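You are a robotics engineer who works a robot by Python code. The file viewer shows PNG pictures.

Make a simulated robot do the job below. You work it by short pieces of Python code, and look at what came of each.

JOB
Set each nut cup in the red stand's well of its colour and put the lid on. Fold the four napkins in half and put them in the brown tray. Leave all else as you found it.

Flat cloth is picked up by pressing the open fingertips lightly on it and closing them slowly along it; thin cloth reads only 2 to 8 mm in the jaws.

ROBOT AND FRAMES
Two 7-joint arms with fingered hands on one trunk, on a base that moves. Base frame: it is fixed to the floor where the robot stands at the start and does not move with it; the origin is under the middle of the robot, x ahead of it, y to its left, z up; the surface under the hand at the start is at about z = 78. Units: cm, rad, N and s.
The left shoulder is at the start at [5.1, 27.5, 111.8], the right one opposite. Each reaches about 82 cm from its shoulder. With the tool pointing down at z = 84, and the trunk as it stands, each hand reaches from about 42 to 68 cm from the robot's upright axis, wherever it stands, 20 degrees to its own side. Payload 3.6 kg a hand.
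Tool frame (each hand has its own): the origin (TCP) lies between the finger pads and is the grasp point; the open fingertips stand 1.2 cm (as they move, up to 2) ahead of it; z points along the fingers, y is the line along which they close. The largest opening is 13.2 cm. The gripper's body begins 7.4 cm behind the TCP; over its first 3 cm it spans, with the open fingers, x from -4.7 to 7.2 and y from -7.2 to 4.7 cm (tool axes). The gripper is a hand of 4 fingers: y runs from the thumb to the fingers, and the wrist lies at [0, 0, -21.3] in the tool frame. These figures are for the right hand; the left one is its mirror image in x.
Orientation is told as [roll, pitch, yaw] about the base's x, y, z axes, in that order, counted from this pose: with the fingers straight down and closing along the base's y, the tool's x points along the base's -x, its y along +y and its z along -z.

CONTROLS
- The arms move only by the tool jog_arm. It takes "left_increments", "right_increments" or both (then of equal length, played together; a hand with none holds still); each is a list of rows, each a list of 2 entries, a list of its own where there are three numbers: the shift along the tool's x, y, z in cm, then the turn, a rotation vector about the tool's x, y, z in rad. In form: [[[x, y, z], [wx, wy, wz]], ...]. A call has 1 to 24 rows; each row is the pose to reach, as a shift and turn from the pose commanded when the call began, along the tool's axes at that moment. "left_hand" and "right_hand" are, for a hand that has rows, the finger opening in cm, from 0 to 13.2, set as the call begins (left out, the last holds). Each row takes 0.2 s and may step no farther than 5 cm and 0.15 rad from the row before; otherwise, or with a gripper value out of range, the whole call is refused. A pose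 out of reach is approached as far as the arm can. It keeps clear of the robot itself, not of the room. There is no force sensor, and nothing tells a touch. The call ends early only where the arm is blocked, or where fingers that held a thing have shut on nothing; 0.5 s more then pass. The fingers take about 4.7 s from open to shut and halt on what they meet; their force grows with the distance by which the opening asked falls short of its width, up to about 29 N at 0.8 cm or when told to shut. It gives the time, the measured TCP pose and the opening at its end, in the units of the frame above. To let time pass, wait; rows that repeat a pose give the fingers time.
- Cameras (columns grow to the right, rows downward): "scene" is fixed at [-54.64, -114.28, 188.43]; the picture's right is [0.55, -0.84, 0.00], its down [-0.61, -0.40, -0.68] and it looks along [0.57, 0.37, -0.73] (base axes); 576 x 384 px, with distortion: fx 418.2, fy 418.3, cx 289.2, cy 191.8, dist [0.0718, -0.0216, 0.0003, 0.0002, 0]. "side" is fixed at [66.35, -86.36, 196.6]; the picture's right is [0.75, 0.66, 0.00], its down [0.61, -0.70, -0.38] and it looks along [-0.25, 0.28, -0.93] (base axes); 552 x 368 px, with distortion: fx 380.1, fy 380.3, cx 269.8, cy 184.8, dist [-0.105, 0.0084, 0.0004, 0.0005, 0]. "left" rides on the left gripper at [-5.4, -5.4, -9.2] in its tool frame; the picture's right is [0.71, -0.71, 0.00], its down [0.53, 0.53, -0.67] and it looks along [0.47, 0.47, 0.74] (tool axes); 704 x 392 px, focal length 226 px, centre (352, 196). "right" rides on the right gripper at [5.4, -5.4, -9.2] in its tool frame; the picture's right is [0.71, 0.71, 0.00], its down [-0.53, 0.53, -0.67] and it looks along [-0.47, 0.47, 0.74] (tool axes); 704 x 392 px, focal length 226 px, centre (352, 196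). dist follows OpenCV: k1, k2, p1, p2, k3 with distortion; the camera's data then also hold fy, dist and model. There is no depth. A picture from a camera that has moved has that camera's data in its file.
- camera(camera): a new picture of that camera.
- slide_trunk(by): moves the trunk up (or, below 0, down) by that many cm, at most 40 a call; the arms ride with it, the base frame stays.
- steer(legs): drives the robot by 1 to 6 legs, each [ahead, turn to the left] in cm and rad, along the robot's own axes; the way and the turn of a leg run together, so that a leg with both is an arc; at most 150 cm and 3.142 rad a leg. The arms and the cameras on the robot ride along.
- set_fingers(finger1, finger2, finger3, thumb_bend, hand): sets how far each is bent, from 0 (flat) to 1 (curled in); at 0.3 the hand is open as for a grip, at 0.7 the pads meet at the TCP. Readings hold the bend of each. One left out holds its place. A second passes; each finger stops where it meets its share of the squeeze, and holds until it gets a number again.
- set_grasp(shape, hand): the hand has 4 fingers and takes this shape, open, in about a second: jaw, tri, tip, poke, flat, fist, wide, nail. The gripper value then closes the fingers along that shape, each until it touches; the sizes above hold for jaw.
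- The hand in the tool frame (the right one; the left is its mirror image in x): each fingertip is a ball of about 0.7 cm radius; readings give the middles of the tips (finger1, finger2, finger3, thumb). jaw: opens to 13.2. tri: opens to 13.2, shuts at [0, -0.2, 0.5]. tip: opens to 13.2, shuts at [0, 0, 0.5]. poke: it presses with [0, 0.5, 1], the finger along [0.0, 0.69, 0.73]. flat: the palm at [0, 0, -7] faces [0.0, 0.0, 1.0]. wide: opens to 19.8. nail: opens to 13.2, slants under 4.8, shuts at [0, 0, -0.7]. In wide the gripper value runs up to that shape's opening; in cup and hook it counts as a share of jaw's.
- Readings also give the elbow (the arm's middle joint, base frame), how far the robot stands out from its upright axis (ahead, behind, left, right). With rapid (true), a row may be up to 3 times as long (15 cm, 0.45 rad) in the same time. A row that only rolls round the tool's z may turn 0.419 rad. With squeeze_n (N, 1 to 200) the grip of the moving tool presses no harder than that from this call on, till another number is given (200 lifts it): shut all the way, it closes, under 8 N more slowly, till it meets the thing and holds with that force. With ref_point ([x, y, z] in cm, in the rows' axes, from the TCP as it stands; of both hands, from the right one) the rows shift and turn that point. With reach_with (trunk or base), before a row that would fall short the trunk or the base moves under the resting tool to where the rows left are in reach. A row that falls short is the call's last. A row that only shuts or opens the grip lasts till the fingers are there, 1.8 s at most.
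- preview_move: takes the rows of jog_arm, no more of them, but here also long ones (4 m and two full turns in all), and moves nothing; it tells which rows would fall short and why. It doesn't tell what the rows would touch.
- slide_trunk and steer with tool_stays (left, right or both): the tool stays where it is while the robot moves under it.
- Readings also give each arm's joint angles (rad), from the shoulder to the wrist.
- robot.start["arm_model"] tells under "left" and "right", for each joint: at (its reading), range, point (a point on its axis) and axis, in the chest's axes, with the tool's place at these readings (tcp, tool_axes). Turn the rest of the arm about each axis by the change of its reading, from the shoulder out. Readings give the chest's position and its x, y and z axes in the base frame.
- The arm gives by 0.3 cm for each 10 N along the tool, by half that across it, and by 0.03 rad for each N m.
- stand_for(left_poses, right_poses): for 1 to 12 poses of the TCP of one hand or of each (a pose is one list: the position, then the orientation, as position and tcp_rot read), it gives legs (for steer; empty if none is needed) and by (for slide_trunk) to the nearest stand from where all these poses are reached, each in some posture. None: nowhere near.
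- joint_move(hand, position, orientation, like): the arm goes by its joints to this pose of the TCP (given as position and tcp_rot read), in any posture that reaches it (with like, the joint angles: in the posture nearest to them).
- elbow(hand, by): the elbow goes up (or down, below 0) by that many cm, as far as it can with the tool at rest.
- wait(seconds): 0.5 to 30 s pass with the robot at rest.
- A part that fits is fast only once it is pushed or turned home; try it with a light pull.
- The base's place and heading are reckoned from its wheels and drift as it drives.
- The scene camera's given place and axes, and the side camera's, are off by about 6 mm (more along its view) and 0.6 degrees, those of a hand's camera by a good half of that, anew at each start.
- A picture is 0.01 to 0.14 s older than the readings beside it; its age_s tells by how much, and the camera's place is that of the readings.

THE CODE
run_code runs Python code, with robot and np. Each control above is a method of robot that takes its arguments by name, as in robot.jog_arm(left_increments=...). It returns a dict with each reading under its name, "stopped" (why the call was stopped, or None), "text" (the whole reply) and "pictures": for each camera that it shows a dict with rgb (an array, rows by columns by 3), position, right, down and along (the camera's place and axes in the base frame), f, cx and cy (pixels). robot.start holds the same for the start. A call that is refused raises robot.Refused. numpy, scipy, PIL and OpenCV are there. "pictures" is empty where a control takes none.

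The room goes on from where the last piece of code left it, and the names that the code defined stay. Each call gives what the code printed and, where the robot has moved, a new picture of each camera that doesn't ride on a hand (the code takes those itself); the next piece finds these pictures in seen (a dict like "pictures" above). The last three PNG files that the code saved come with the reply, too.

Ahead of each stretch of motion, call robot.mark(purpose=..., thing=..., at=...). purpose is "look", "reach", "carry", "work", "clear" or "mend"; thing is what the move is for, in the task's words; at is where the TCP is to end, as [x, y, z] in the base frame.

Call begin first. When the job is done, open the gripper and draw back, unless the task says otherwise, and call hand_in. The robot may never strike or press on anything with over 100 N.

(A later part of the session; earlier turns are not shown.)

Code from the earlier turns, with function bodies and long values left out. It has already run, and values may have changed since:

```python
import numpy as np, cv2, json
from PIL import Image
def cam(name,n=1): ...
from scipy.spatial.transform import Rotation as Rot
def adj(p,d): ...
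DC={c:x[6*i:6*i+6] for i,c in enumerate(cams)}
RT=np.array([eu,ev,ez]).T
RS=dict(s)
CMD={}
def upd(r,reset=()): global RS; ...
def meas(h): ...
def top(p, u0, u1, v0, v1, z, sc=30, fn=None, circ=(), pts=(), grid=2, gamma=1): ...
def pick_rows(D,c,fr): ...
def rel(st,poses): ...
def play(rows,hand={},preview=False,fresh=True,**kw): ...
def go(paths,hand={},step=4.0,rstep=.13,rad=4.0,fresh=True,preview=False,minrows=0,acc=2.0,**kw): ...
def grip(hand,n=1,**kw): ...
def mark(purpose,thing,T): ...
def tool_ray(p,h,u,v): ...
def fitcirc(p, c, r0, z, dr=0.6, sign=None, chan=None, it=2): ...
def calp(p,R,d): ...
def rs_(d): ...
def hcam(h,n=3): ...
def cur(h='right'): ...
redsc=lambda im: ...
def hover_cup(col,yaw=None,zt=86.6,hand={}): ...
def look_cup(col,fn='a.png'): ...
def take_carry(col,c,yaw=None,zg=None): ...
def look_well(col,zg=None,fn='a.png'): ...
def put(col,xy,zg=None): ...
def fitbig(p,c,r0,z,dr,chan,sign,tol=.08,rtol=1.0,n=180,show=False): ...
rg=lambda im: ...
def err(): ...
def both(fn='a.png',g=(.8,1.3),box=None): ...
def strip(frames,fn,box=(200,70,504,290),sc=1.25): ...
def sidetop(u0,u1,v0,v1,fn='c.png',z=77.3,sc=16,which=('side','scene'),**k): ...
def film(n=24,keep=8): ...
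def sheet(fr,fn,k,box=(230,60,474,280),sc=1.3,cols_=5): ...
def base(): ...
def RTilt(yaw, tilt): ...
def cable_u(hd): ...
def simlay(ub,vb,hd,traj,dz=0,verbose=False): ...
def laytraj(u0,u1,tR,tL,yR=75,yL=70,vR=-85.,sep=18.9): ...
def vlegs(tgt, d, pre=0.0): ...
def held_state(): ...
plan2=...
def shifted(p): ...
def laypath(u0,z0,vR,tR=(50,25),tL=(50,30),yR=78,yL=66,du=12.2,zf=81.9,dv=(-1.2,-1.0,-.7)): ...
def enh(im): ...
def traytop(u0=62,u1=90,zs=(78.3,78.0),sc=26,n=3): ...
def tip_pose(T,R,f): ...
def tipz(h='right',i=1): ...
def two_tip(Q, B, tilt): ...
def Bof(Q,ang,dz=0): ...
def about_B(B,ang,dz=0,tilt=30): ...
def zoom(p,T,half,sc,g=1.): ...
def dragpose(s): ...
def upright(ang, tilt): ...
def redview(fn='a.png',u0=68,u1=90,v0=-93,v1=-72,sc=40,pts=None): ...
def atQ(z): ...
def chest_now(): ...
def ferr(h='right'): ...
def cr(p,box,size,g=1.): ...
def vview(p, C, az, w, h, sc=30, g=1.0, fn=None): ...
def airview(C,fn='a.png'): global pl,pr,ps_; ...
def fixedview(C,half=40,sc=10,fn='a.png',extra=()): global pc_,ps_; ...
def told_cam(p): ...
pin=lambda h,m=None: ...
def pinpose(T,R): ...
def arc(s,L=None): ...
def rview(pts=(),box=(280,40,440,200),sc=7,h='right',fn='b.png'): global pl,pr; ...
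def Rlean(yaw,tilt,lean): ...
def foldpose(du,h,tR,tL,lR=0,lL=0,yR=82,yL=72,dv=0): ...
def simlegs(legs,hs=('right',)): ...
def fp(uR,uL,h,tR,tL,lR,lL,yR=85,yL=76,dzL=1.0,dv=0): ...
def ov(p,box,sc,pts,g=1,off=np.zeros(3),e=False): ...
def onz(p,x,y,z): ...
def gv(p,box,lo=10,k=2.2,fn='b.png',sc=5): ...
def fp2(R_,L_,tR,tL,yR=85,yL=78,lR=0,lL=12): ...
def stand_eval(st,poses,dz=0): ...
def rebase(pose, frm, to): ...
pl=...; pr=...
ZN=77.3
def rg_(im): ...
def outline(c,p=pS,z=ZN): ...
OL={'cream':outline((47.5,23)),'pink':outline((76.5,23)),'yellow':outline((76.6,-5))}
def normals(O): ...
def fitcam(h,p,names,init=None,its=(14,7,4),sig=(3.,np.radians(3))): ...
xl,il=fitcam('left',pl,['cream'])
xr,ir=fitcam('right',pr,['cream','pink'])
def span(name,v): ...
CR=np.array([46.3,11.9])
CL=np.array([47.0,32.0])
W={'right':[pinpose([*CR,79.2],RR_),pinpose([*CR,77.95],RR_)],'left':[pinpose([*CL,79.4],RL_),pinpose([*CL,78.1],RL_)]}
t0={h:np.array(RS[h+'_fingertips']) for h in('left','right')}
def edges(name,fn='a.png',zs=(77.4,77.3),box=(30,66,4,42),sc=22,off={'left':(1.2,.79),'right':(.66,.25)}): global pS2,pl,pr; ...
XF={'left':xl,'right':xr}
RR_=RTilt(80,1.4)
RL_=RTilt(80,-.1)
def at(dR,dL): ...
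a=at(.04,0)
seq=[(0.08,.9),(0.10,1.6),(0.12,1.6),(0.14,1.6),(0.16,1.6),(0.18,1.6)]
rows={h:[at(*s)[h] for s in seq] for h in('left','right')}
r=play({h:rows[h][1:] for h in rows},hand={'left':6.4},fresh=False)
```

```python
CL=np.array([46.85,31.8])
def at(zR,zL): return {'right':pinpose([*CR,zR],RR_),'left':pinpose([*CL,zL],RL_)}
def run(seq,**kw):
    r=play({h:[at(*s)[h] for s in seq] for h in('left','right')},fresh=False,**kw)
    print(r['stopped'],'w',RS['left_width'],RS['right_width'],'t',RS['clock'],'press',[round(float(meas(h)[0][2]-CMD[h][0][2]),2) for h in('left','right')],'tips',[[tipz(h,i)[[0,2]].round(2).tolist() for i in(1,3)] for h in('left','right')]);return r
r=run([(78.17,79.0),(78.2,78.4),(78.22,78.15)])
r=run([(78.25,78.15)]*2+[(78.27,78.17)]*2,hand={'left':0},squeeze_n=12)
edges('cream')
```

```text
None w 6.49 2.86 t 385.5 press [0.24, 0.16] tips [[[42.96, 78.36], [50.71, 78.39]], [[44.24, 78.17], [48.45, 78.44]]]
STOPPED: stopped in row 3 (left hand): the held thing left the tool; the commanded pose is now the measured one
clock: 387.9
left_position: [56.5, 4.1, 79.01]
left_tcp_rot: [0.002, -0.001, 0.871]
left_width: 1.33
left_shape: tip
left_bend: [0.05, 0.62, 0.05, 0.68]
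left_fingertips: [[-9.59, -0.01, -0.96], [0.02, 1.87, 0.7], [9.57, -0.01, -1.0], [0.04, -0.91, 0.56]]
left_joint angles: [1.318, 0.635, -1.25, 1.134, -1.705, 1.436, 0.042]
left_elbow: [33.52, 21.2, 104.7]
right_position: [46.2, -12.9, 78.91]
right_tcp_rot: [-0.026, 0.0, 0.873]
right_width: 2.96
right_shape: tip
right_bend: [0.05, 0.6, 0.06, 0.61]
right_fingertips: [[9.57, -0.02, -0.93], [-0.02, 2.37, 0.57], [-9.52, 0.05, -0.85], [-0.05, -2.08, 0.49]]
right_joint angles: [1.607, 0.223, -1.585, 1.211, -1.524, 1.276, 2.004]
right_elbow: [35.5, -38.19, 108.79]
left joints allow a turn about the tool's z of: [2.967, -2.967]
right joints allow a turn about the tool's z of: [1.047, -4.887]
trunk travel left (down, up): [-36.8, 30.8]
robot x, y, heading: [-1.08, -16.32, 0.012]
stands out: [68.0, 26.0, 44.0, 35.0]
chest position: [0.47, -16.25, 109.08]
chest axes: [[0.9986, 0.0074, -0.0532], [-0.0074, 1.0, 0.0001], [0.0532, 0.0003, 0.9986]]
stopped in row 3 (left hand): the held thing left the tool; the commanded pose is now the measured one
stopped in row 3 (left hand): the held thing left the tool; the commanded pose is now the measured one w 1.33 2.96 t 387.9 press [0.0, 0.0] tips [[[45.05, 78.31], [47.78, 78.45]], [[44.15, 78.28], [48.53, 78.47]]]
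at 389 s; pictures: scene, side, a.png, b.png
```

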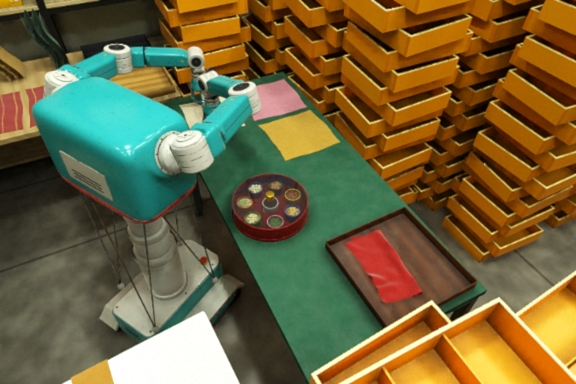

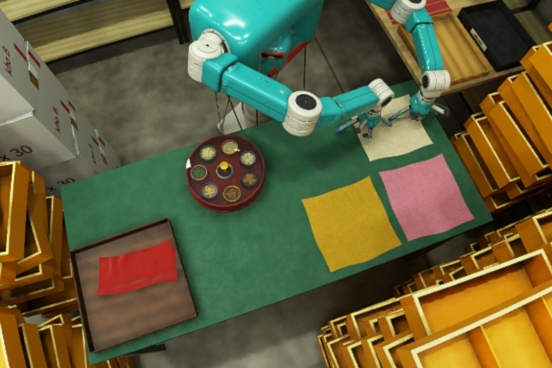

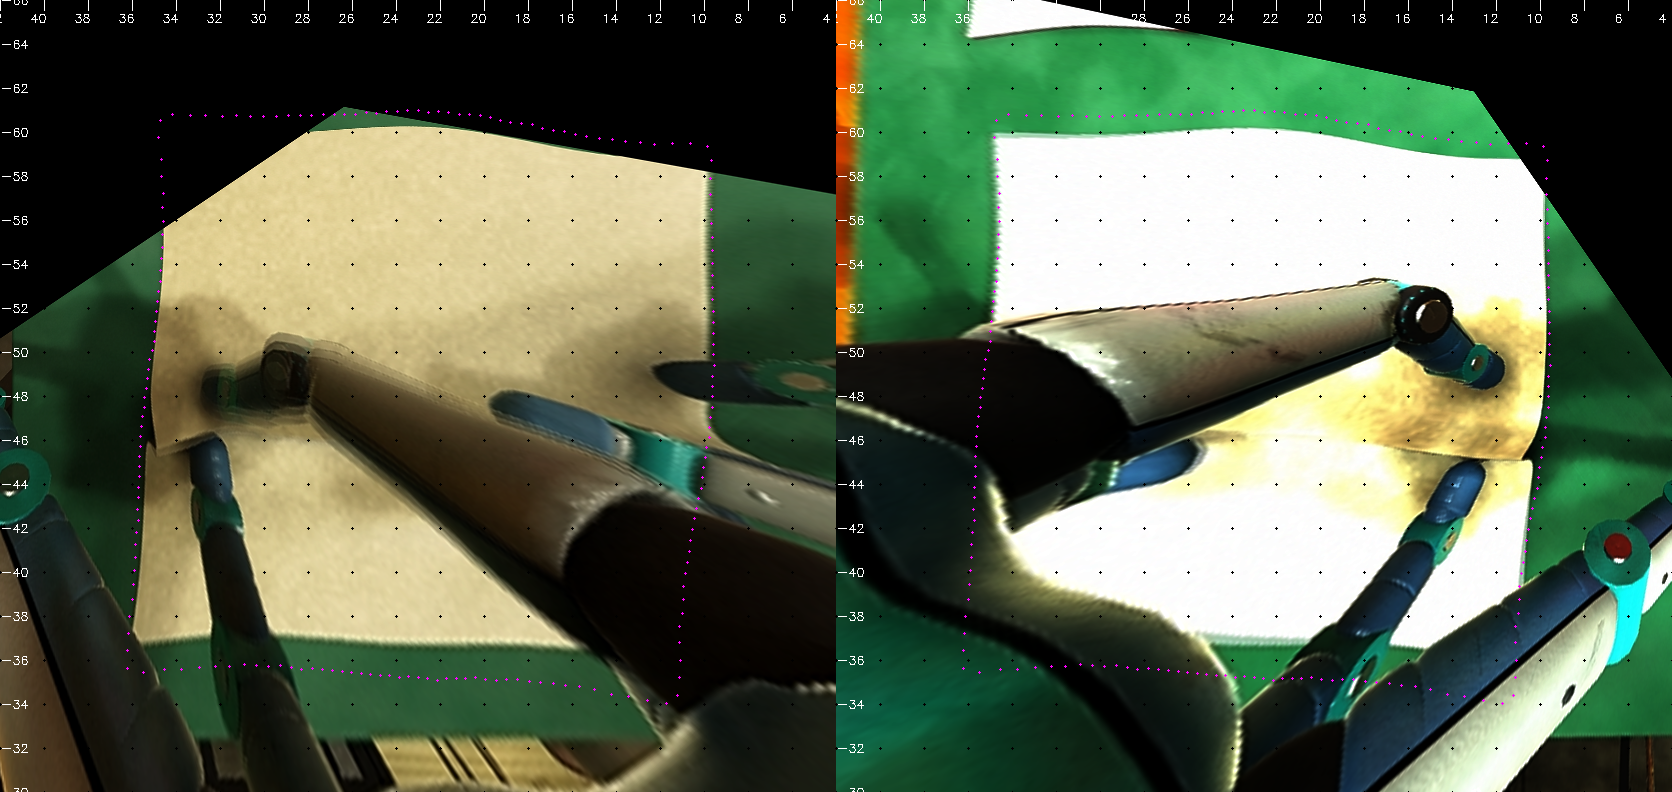

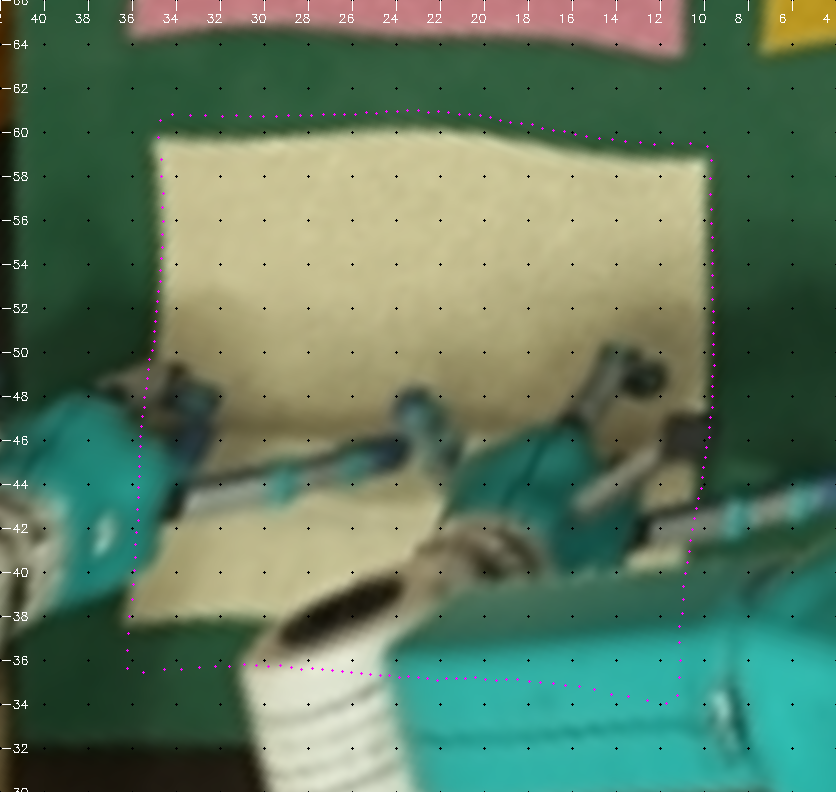

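```python
r=upd(robot.camera(camera='left'));print([k for k in r.keys()][:12]);print(RS['left_width'],RS['right_width'],RS['clock'],RS['left_fingertips'],RS['right_fingertips'])
ferr('left');ferr('right')
edges('cream');both('c.png',box=(220,90,480,300),g=(1,2))
```

```text
['stopped', 'text', 'taken', 'pictures']
1.33 2.96 387.9 [[-9.59, -0.01, -0.96], [0.02, 1.87, 0.7], [9.57, -0.01, -1.0], [0.04, -0.91, 0.56]] [[9.57, -0.02, -0.93], [-0.02, 2.37, 0.57], [-9.52, 0.05, -0.85], [-0.05, -2.08, 0.49]]
tips [[48.59, 41.22, 79.98], [45.05, 32.09, 78.31], [45.22, 22.36, 80.0], [47.78, 31.58, 78.45]] err [0. 0. 0.] [0. 0. 0.]
tips [[44.8, 2.48, 79.84], [44.15, 12.34, 78.28], [48.05, 21.29, 79.76], [48.53, 11.59, 78.47]] err [0. 0. 0.] [0. 0. 0.]
at 390 s; pictures: a.png, b.png, c.png
```

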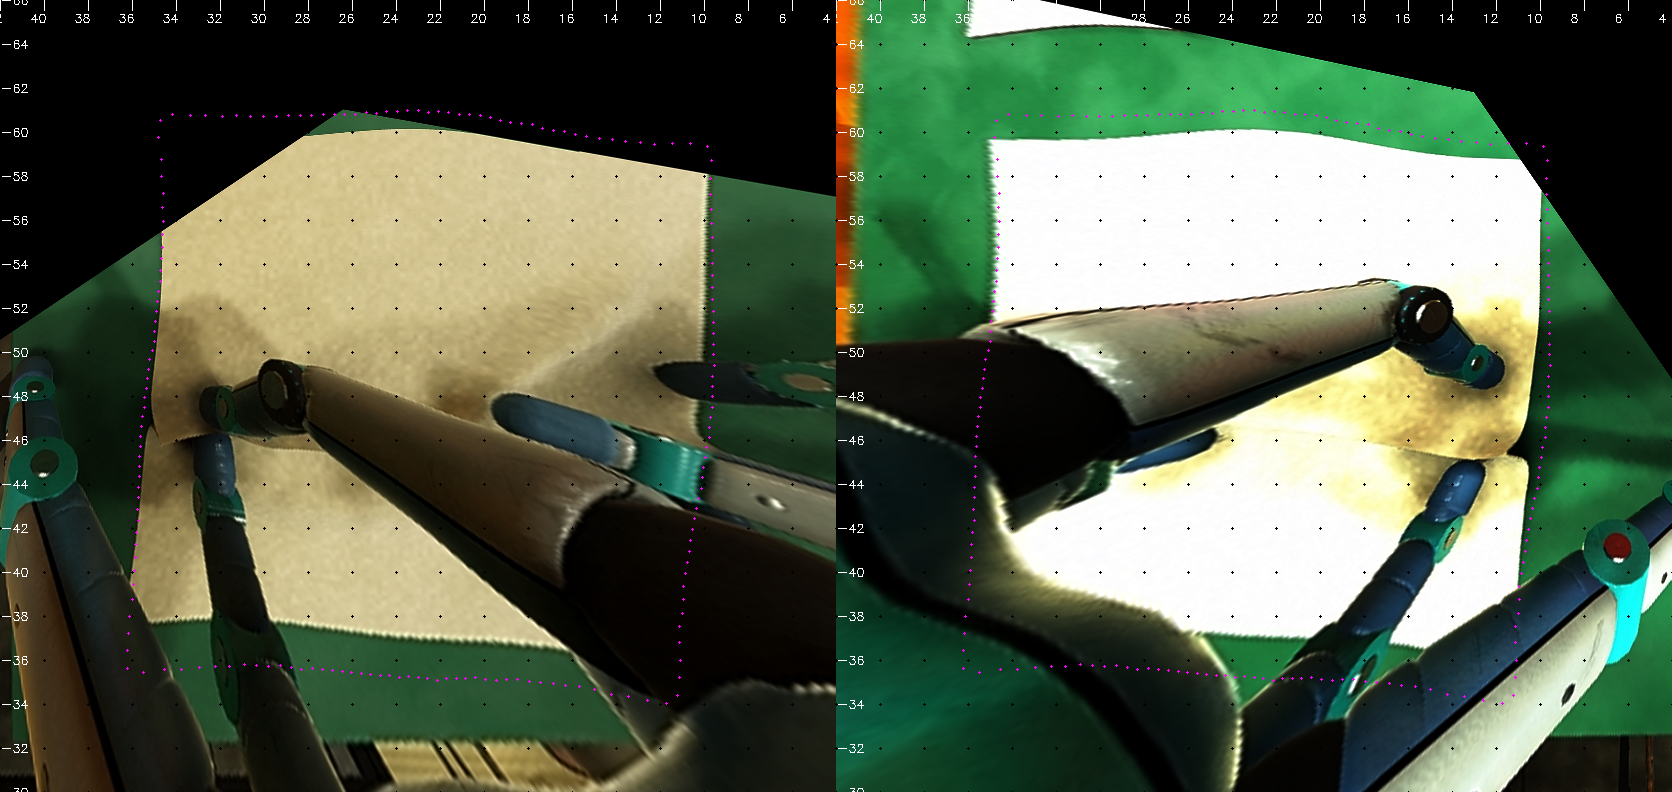

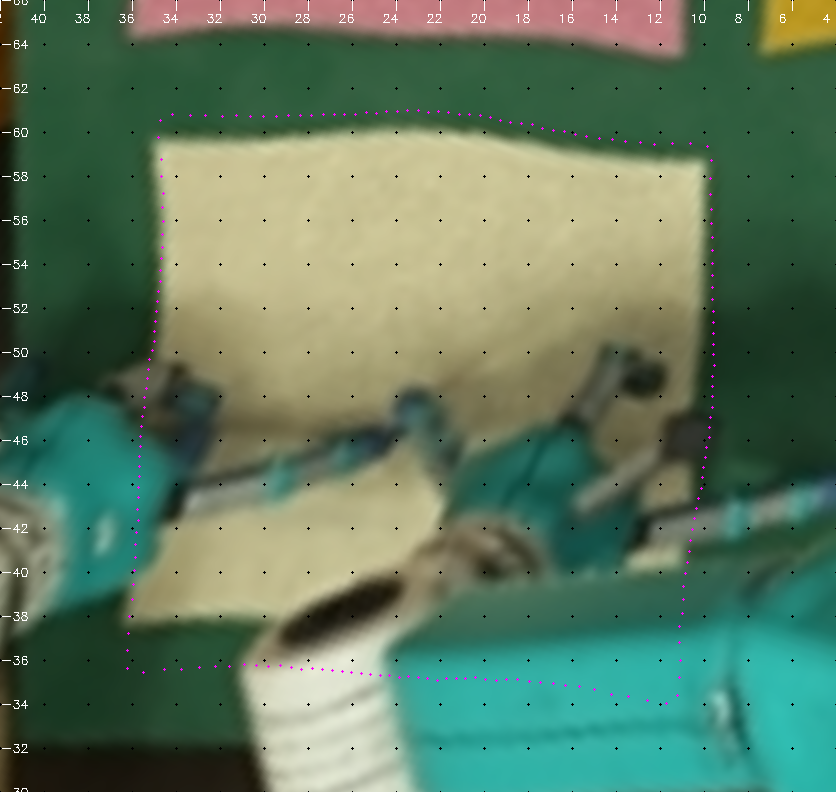

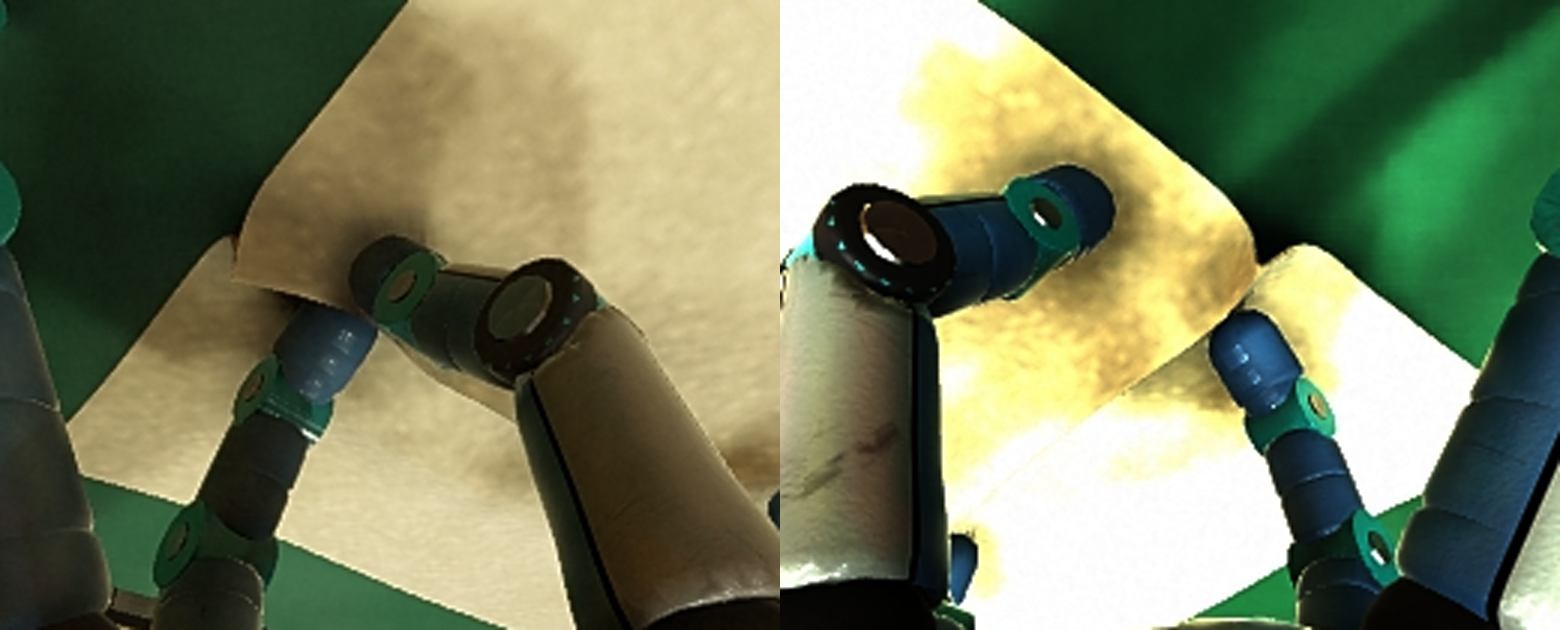

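```python
CR=np.array([46.35,11.95]);CL=np.array([45.9,31.85]);RR_=RTilt(80,-2.6);RL_=RTilt(80,-3)
r=run([(78.33,78.9),(78.32,79.0)],hand={'left':2.5})
r=run([(78.32,79.0)]*6,hand={'left':7.0,'right':0},squeeze_n=16)
print(RS['right_fingertips'],RS['left_fingertips'])
edges('cream');both('c.png',box=(220,90,480,300),g=(1,2))
```

```text
None w 2.35 3.06 t 391.0 press [-0.21, 0.09] tips [[[44.03, 78.68], [47.8, 78.63]], [[44.28, 78.48], [48.53, 78.32]]]
None w 6.94 2.99 t 392.9 press [-0.19, 0.12] tips [[[41.79, 78.88], [50.05, 78.56]], [[44.28, 78.51], [48.54, 78.35]]]
[[9.57, -0.02, -0.93], [0.03, 2.18, 0.51], [-9.52, 0.05, -0.85], [0.0, -2.14, 0.51]] [[-9.61, 0.01, -1.01], [-0.02, 4.16, 0.63], [9.24, -0.06, -0.55], [-0.04, -4.24, 0.55]]
at 396 s; pictures: scene, side, a.png, b.png, c.png
```

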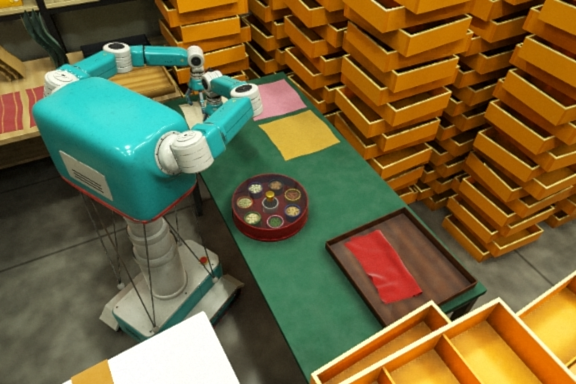

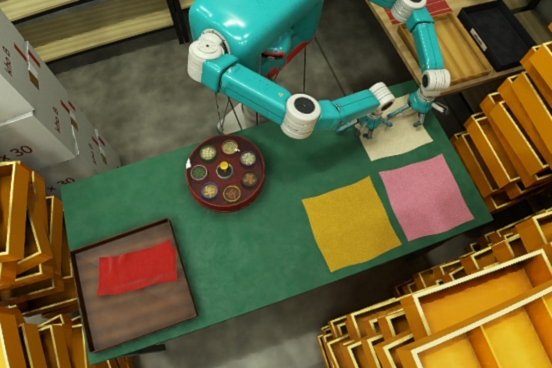

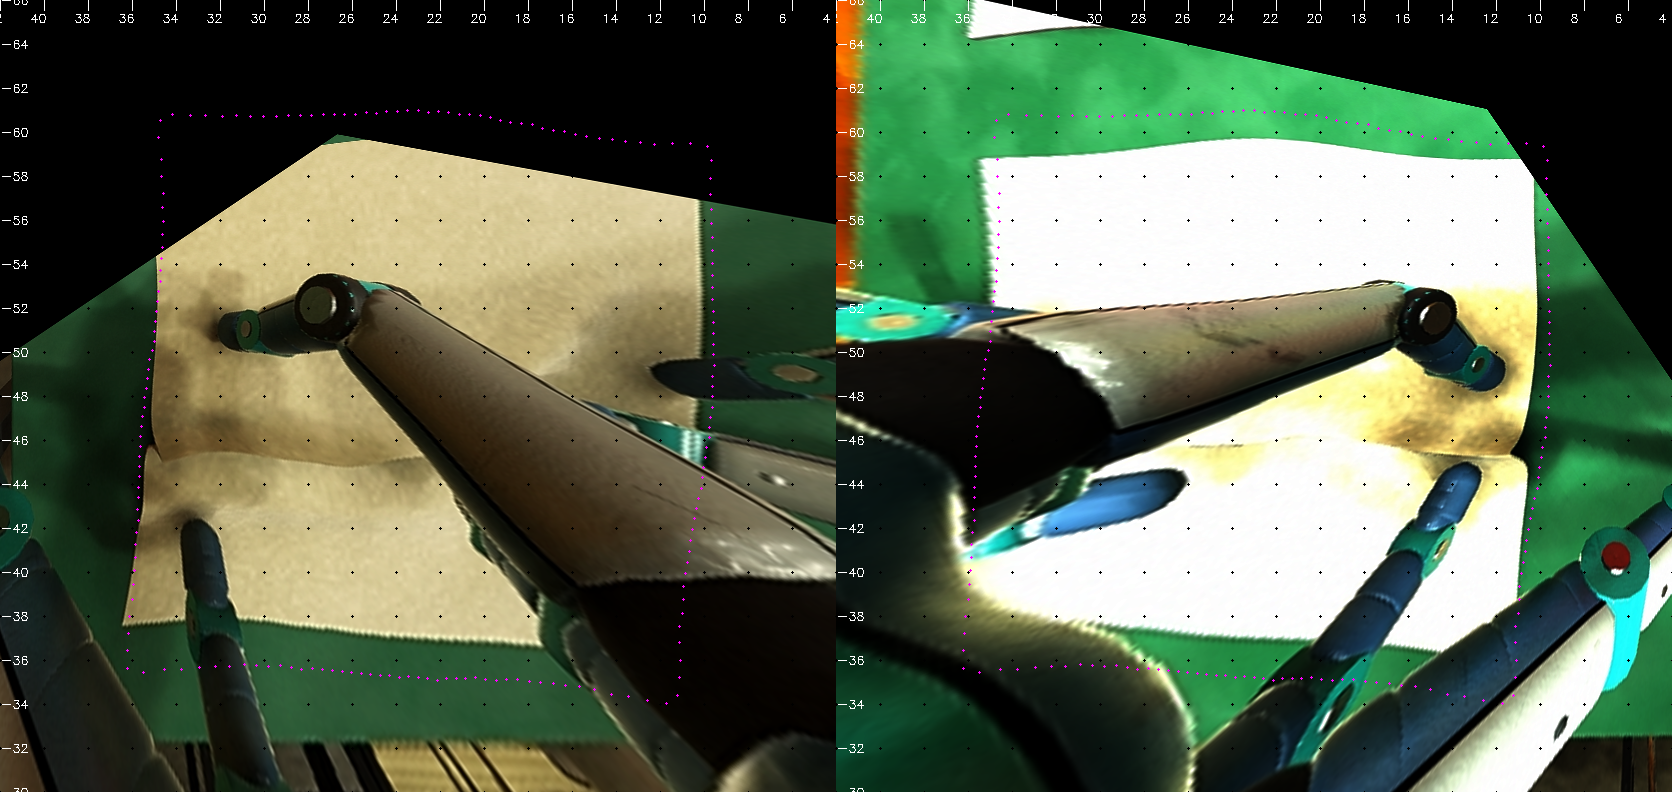

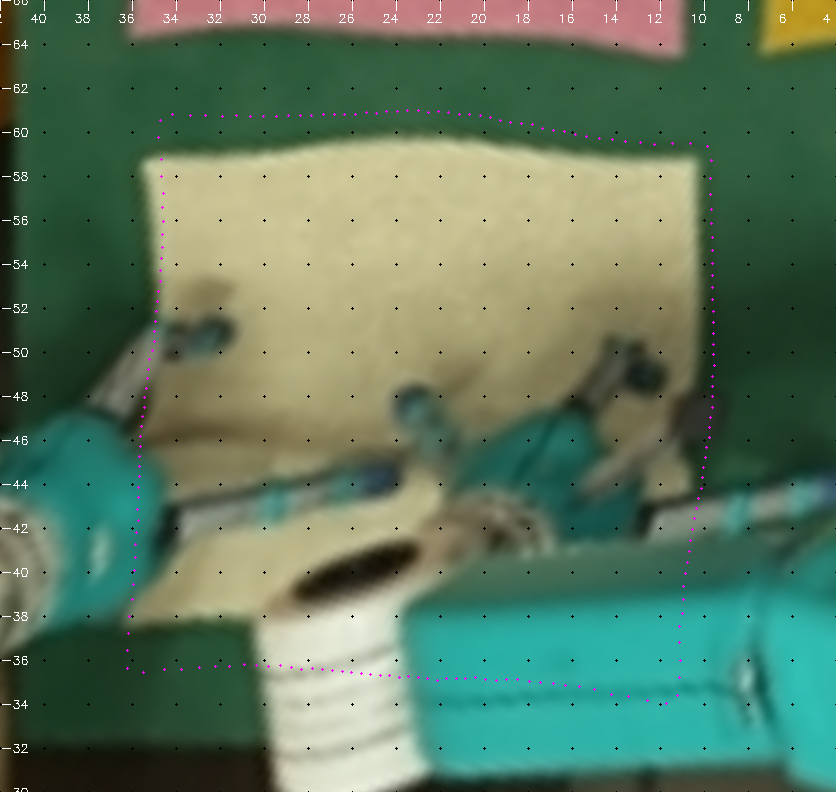

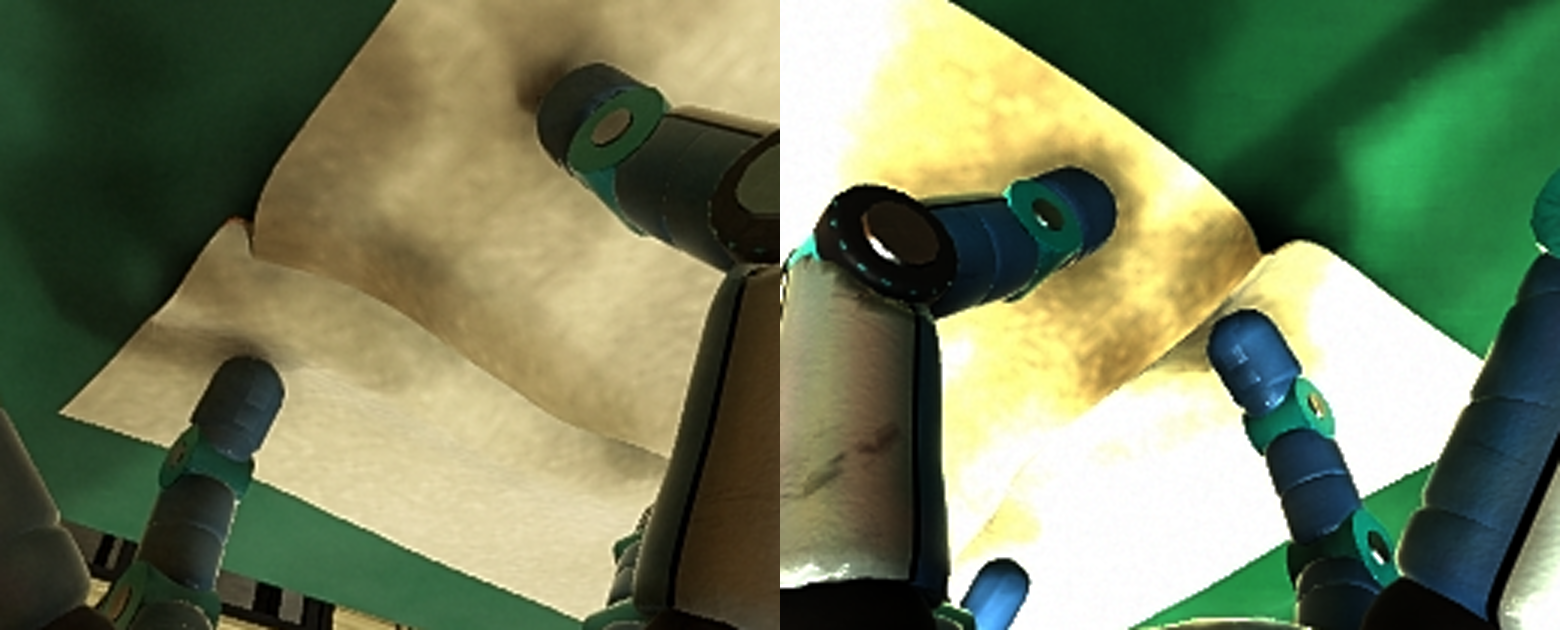

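```python
CMD['left']=meas('left');CL=np.array([45.85,31.85])
r=run([(78.36,78.85)]*2+[(78.39,78.85)]*2,hand={'left':5.3})
r=run([(78.42,78.6),(78.44,78.45)])
print(RS['right_fingertips'],RS['left_fingertips'])
```

```text
None w 5.3 2.96 t 397.8 press [-0.04, 0.06] tips [[[42.62, 78.95], [49.14, 78.66]], [[44.27, 78.52], [48.53, 78.36]]]
None w 5.34 2.96 t 398.4 press [0.1, 0.02] tips [[[42.64, 78.69], [49.15, 78.4]], [[44.27, 78.53], [48.52, 78.37]]]
[[9.57, -0.02, -0.93], [0.03, 2.18, 0.51], [-9.52, 0.05, -0.85], [0.0, -2.14, 0.51]] [[-9.56, 0.01, -0.9], [0.05, 3.29, 0.54], [9.61, -0.06, -0.95], [-0.05, -3.31, 0.47]]
at 399 s; pictures: scene, side
```

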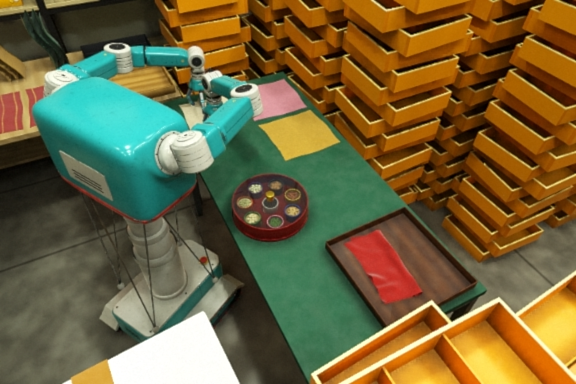

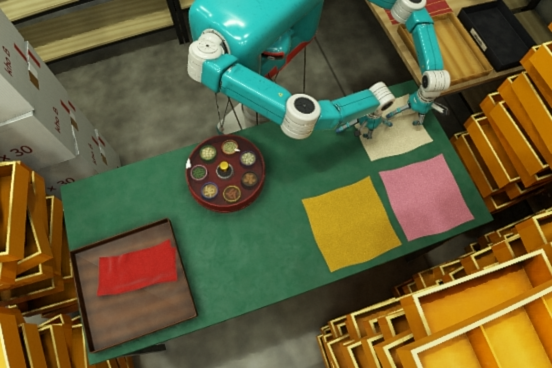

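```python
r=run([(78.50,78.43),(78.53,78.40),(78.56,78.37),(78.58,78.35)],hand={'left':0},squeeze_n=16)
print(RS['right_fingertips'],RS['left_fingertips'])
edges('cream');both('c.png',box=(220,90,480,300),g=(1,2))
```

```text
None w 0.68 2.96 t 403.9 press [-0.01, -0.06] tips [[[46.8, 78.52], [47.53, 78.44]], [[44.1, 78.61], [48.35, 78.36]]]
[[9.57, -0.02, -0.93], [0.03, 2.18, 0.51], [-9.52, 0.05, -0.85], [-0.06, -2.13, 0.57]] [[-7.76, -0.11, 0.3], [-0.04, -0.93, 0.27], [8.0, -0.03, 0.32], [-0.04, -1.68, 0.31]]
at 407 s; pictures: scene, side, a.png, b.png, c.png
```

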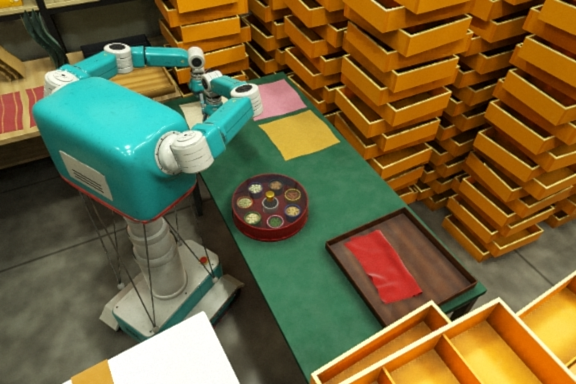

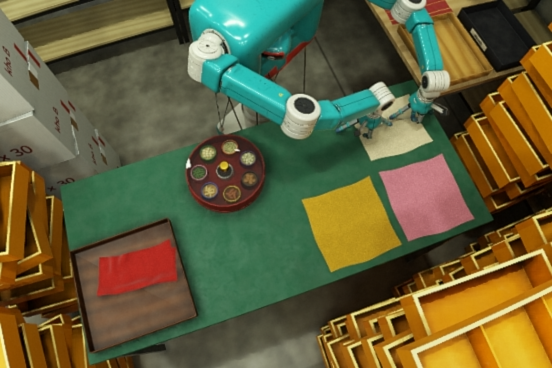

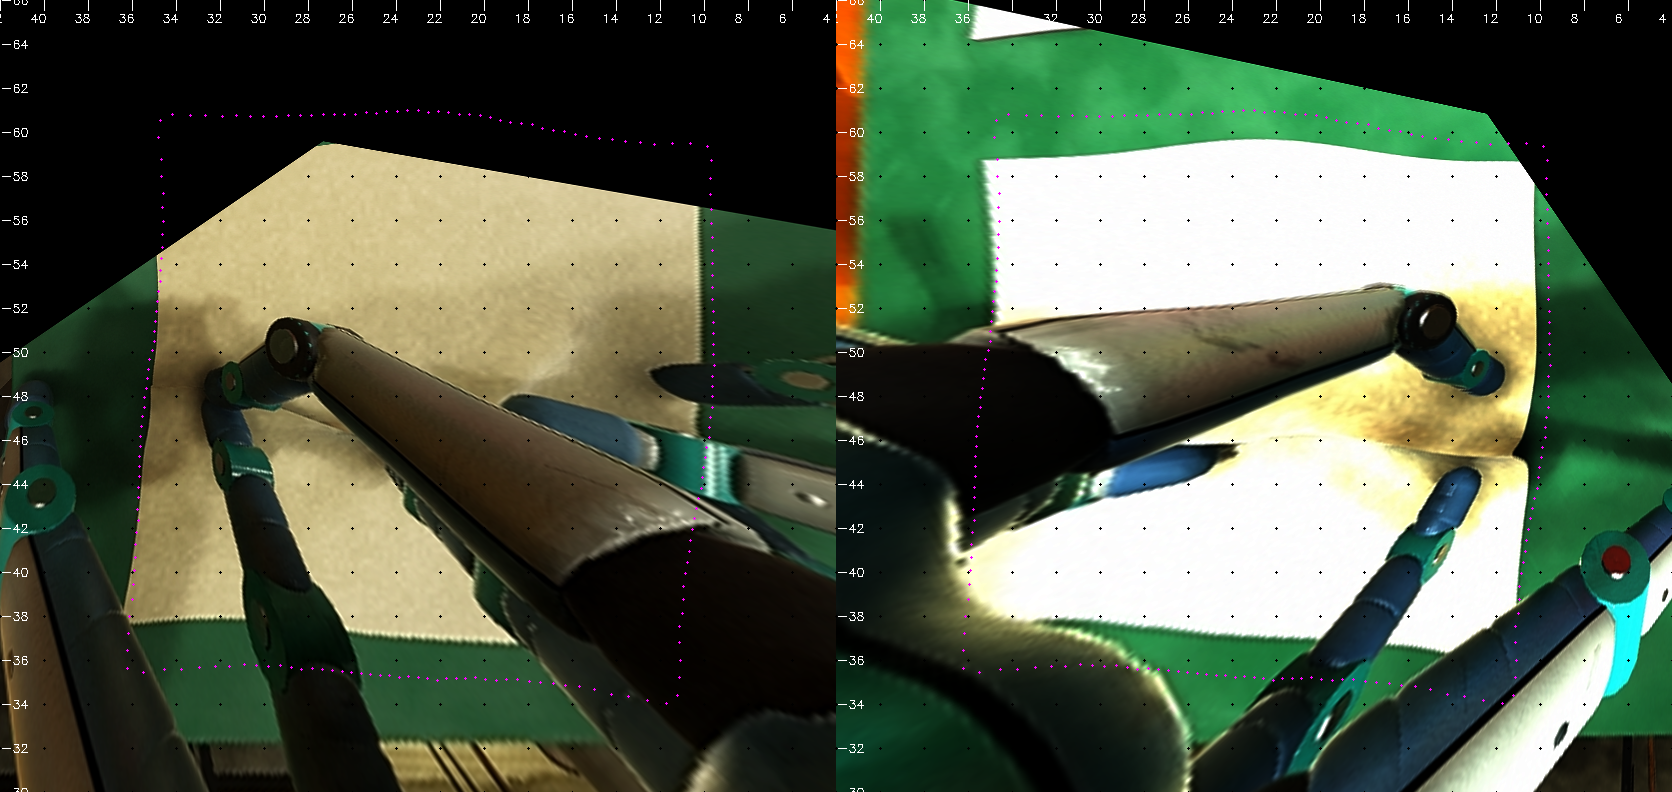

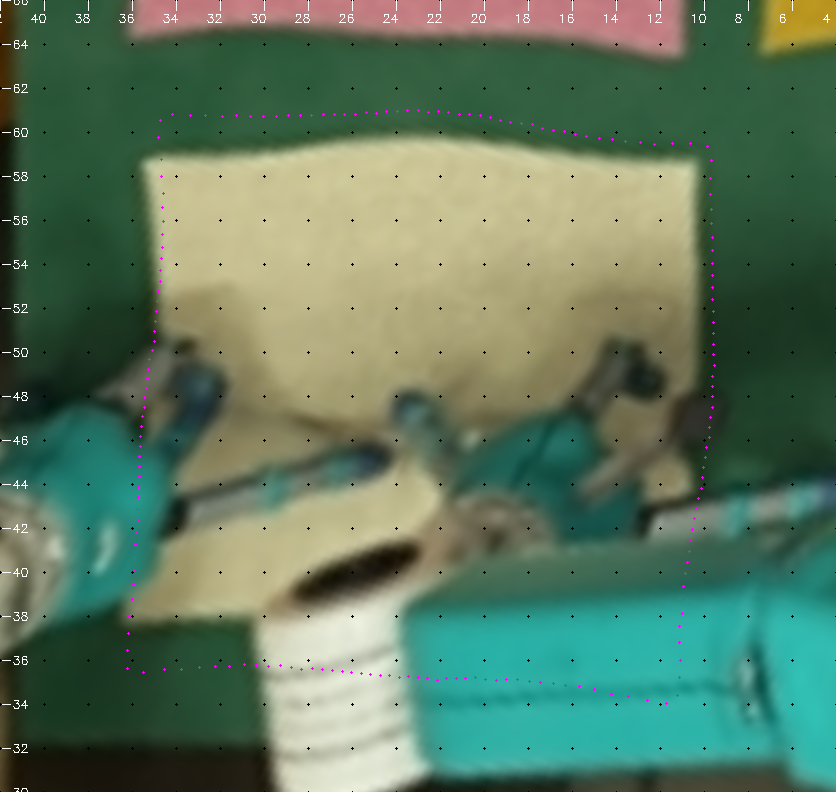

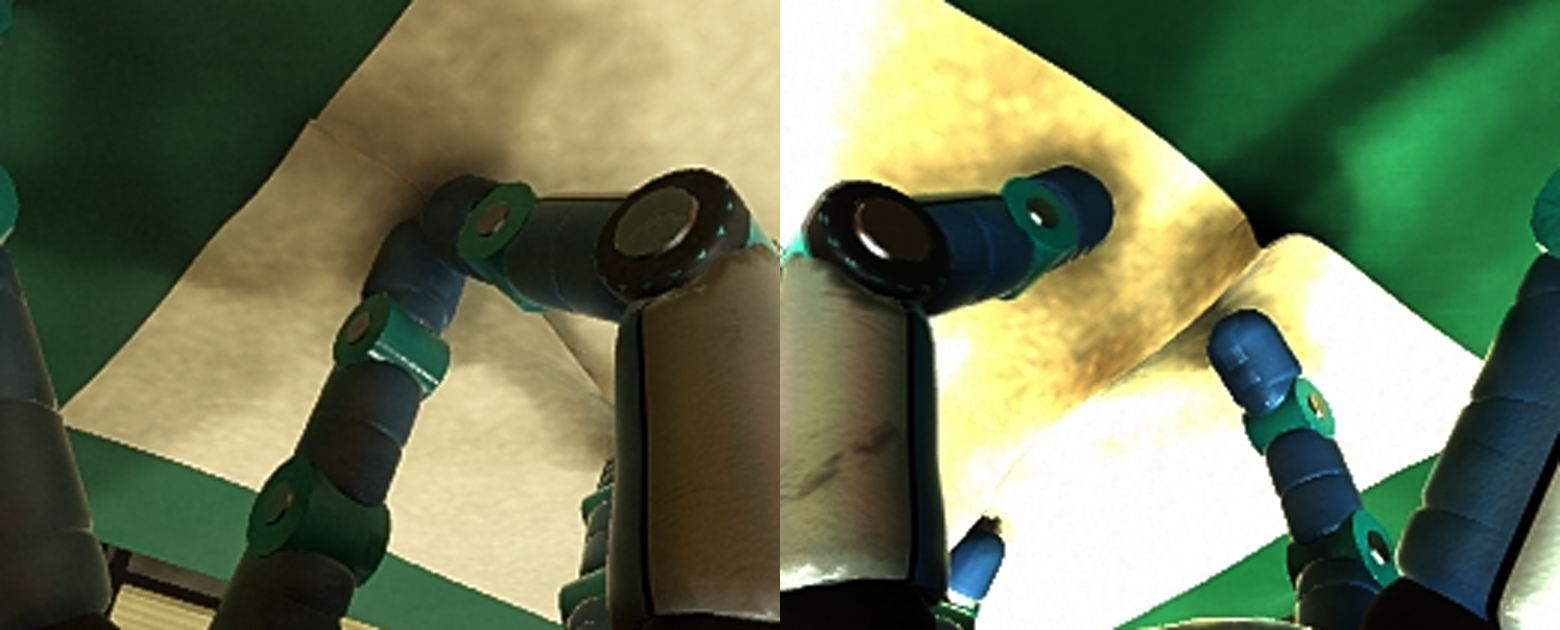

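```python
CR=np.array([46.7,11.95]);RR_=RTilt(80,1.2);CL=np.array([45.85,31.85]);RL_=RTilt(80,-1)
r=run([(78.75,78.8),(78.85,79.4),(78.85,80.0),(78.85,80.4)],hand={'right':3.9})
print(RS['right_fingertips'],RS['left_fingertips'])
edges('cream');both('c.png',box=(220,90,480,300),g=(1,2))
```

```text
STOPPED: stopped in row 4 (left hand): the held thing left the tool; the commanded pose is now the measured one
clock: 410.2
left_position: [55.64, 4.71, 80.84]
left_tcp_rot: [0.024, -0.002, 0.878]
left_width: 0.0
left_shape: tip
left_bend: [0.05, 0.71, 0.07, 0.69]
left_fingertips: [[-9.55, -0.04, -0.94], [-0.02, 0.23, 0.53], [9.38, -0.04, -0.71], [0.06, -1.07, 0.64]]
left_joint angles: [1.337, 0.679, -1.243, 1.203, -1.686, 1.485, 0.077]
left_elbow: [33.38, 22.2, 105.8]
right_position: [46.38, -12.96, 79.27]
right_tcp_rot: [-0.02, -0.009, 0.871]
right_width: 3.84
right_shape: tip
right_bend: [0.05, 0.58, 0.06, 0.58]
right_fingertips: [[9.57, -0.02, -0.93], [0.04, 2.56, 0.6], [-9.52, 0.05, -0.85], [-0.03, -2.66, 0.55]]
right_joint angles: [1.609, 0.236, -1.58, 1.222, -1.52, 1.272, 2.002]
right_elbow: [35.59, -38.6, 109.0]
left joints allow a turn about the tool's z of: [2.967, -2.967]
right joints allow a turn about the tool's z of: [1.047, -4.887]
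trunk travel left (down, up): [-36.8, 30.8]
robot x, y, heading: [-1.08, -16.32, 0.012]
stands out: [67.0, 26.0, 45.0, 35.0]
chest position: [0.54, -16.24, 109.08]
chest axes: [[0.9985, 0.0074, -0.0539], [-0.0074, 1.0, 0.0], [0.0539, 0.0004, 0.9985]]
stopped in row 4 (left hand): the held thing left the tool; the commanded pose is now the measured one
stopped in row 4 (left hand): the held thing left the tool; the commanded pose is now the measured one w 0.0 3.84 t 410.2 press [0.0, 0.0] tips [[[45.61, 80.32], [46.87, 80.17]], [[44.14, 78.62], [49.29, 78.77]]]
[[9.57, -0.02, -0.93], [0.04, 2.56, 0.6], [-9.52, 0.05, -0.85], [-0.03, -2.66, 0.55]] [[-9.55, -0.04, -0.94], [-0.02, 0.23, 0.53], [9.38, -0.04, -0.71], [0.06, -1.07, 0.64]]
at 410 s; pictures: scene, side, a.png, b.png, c.png
```

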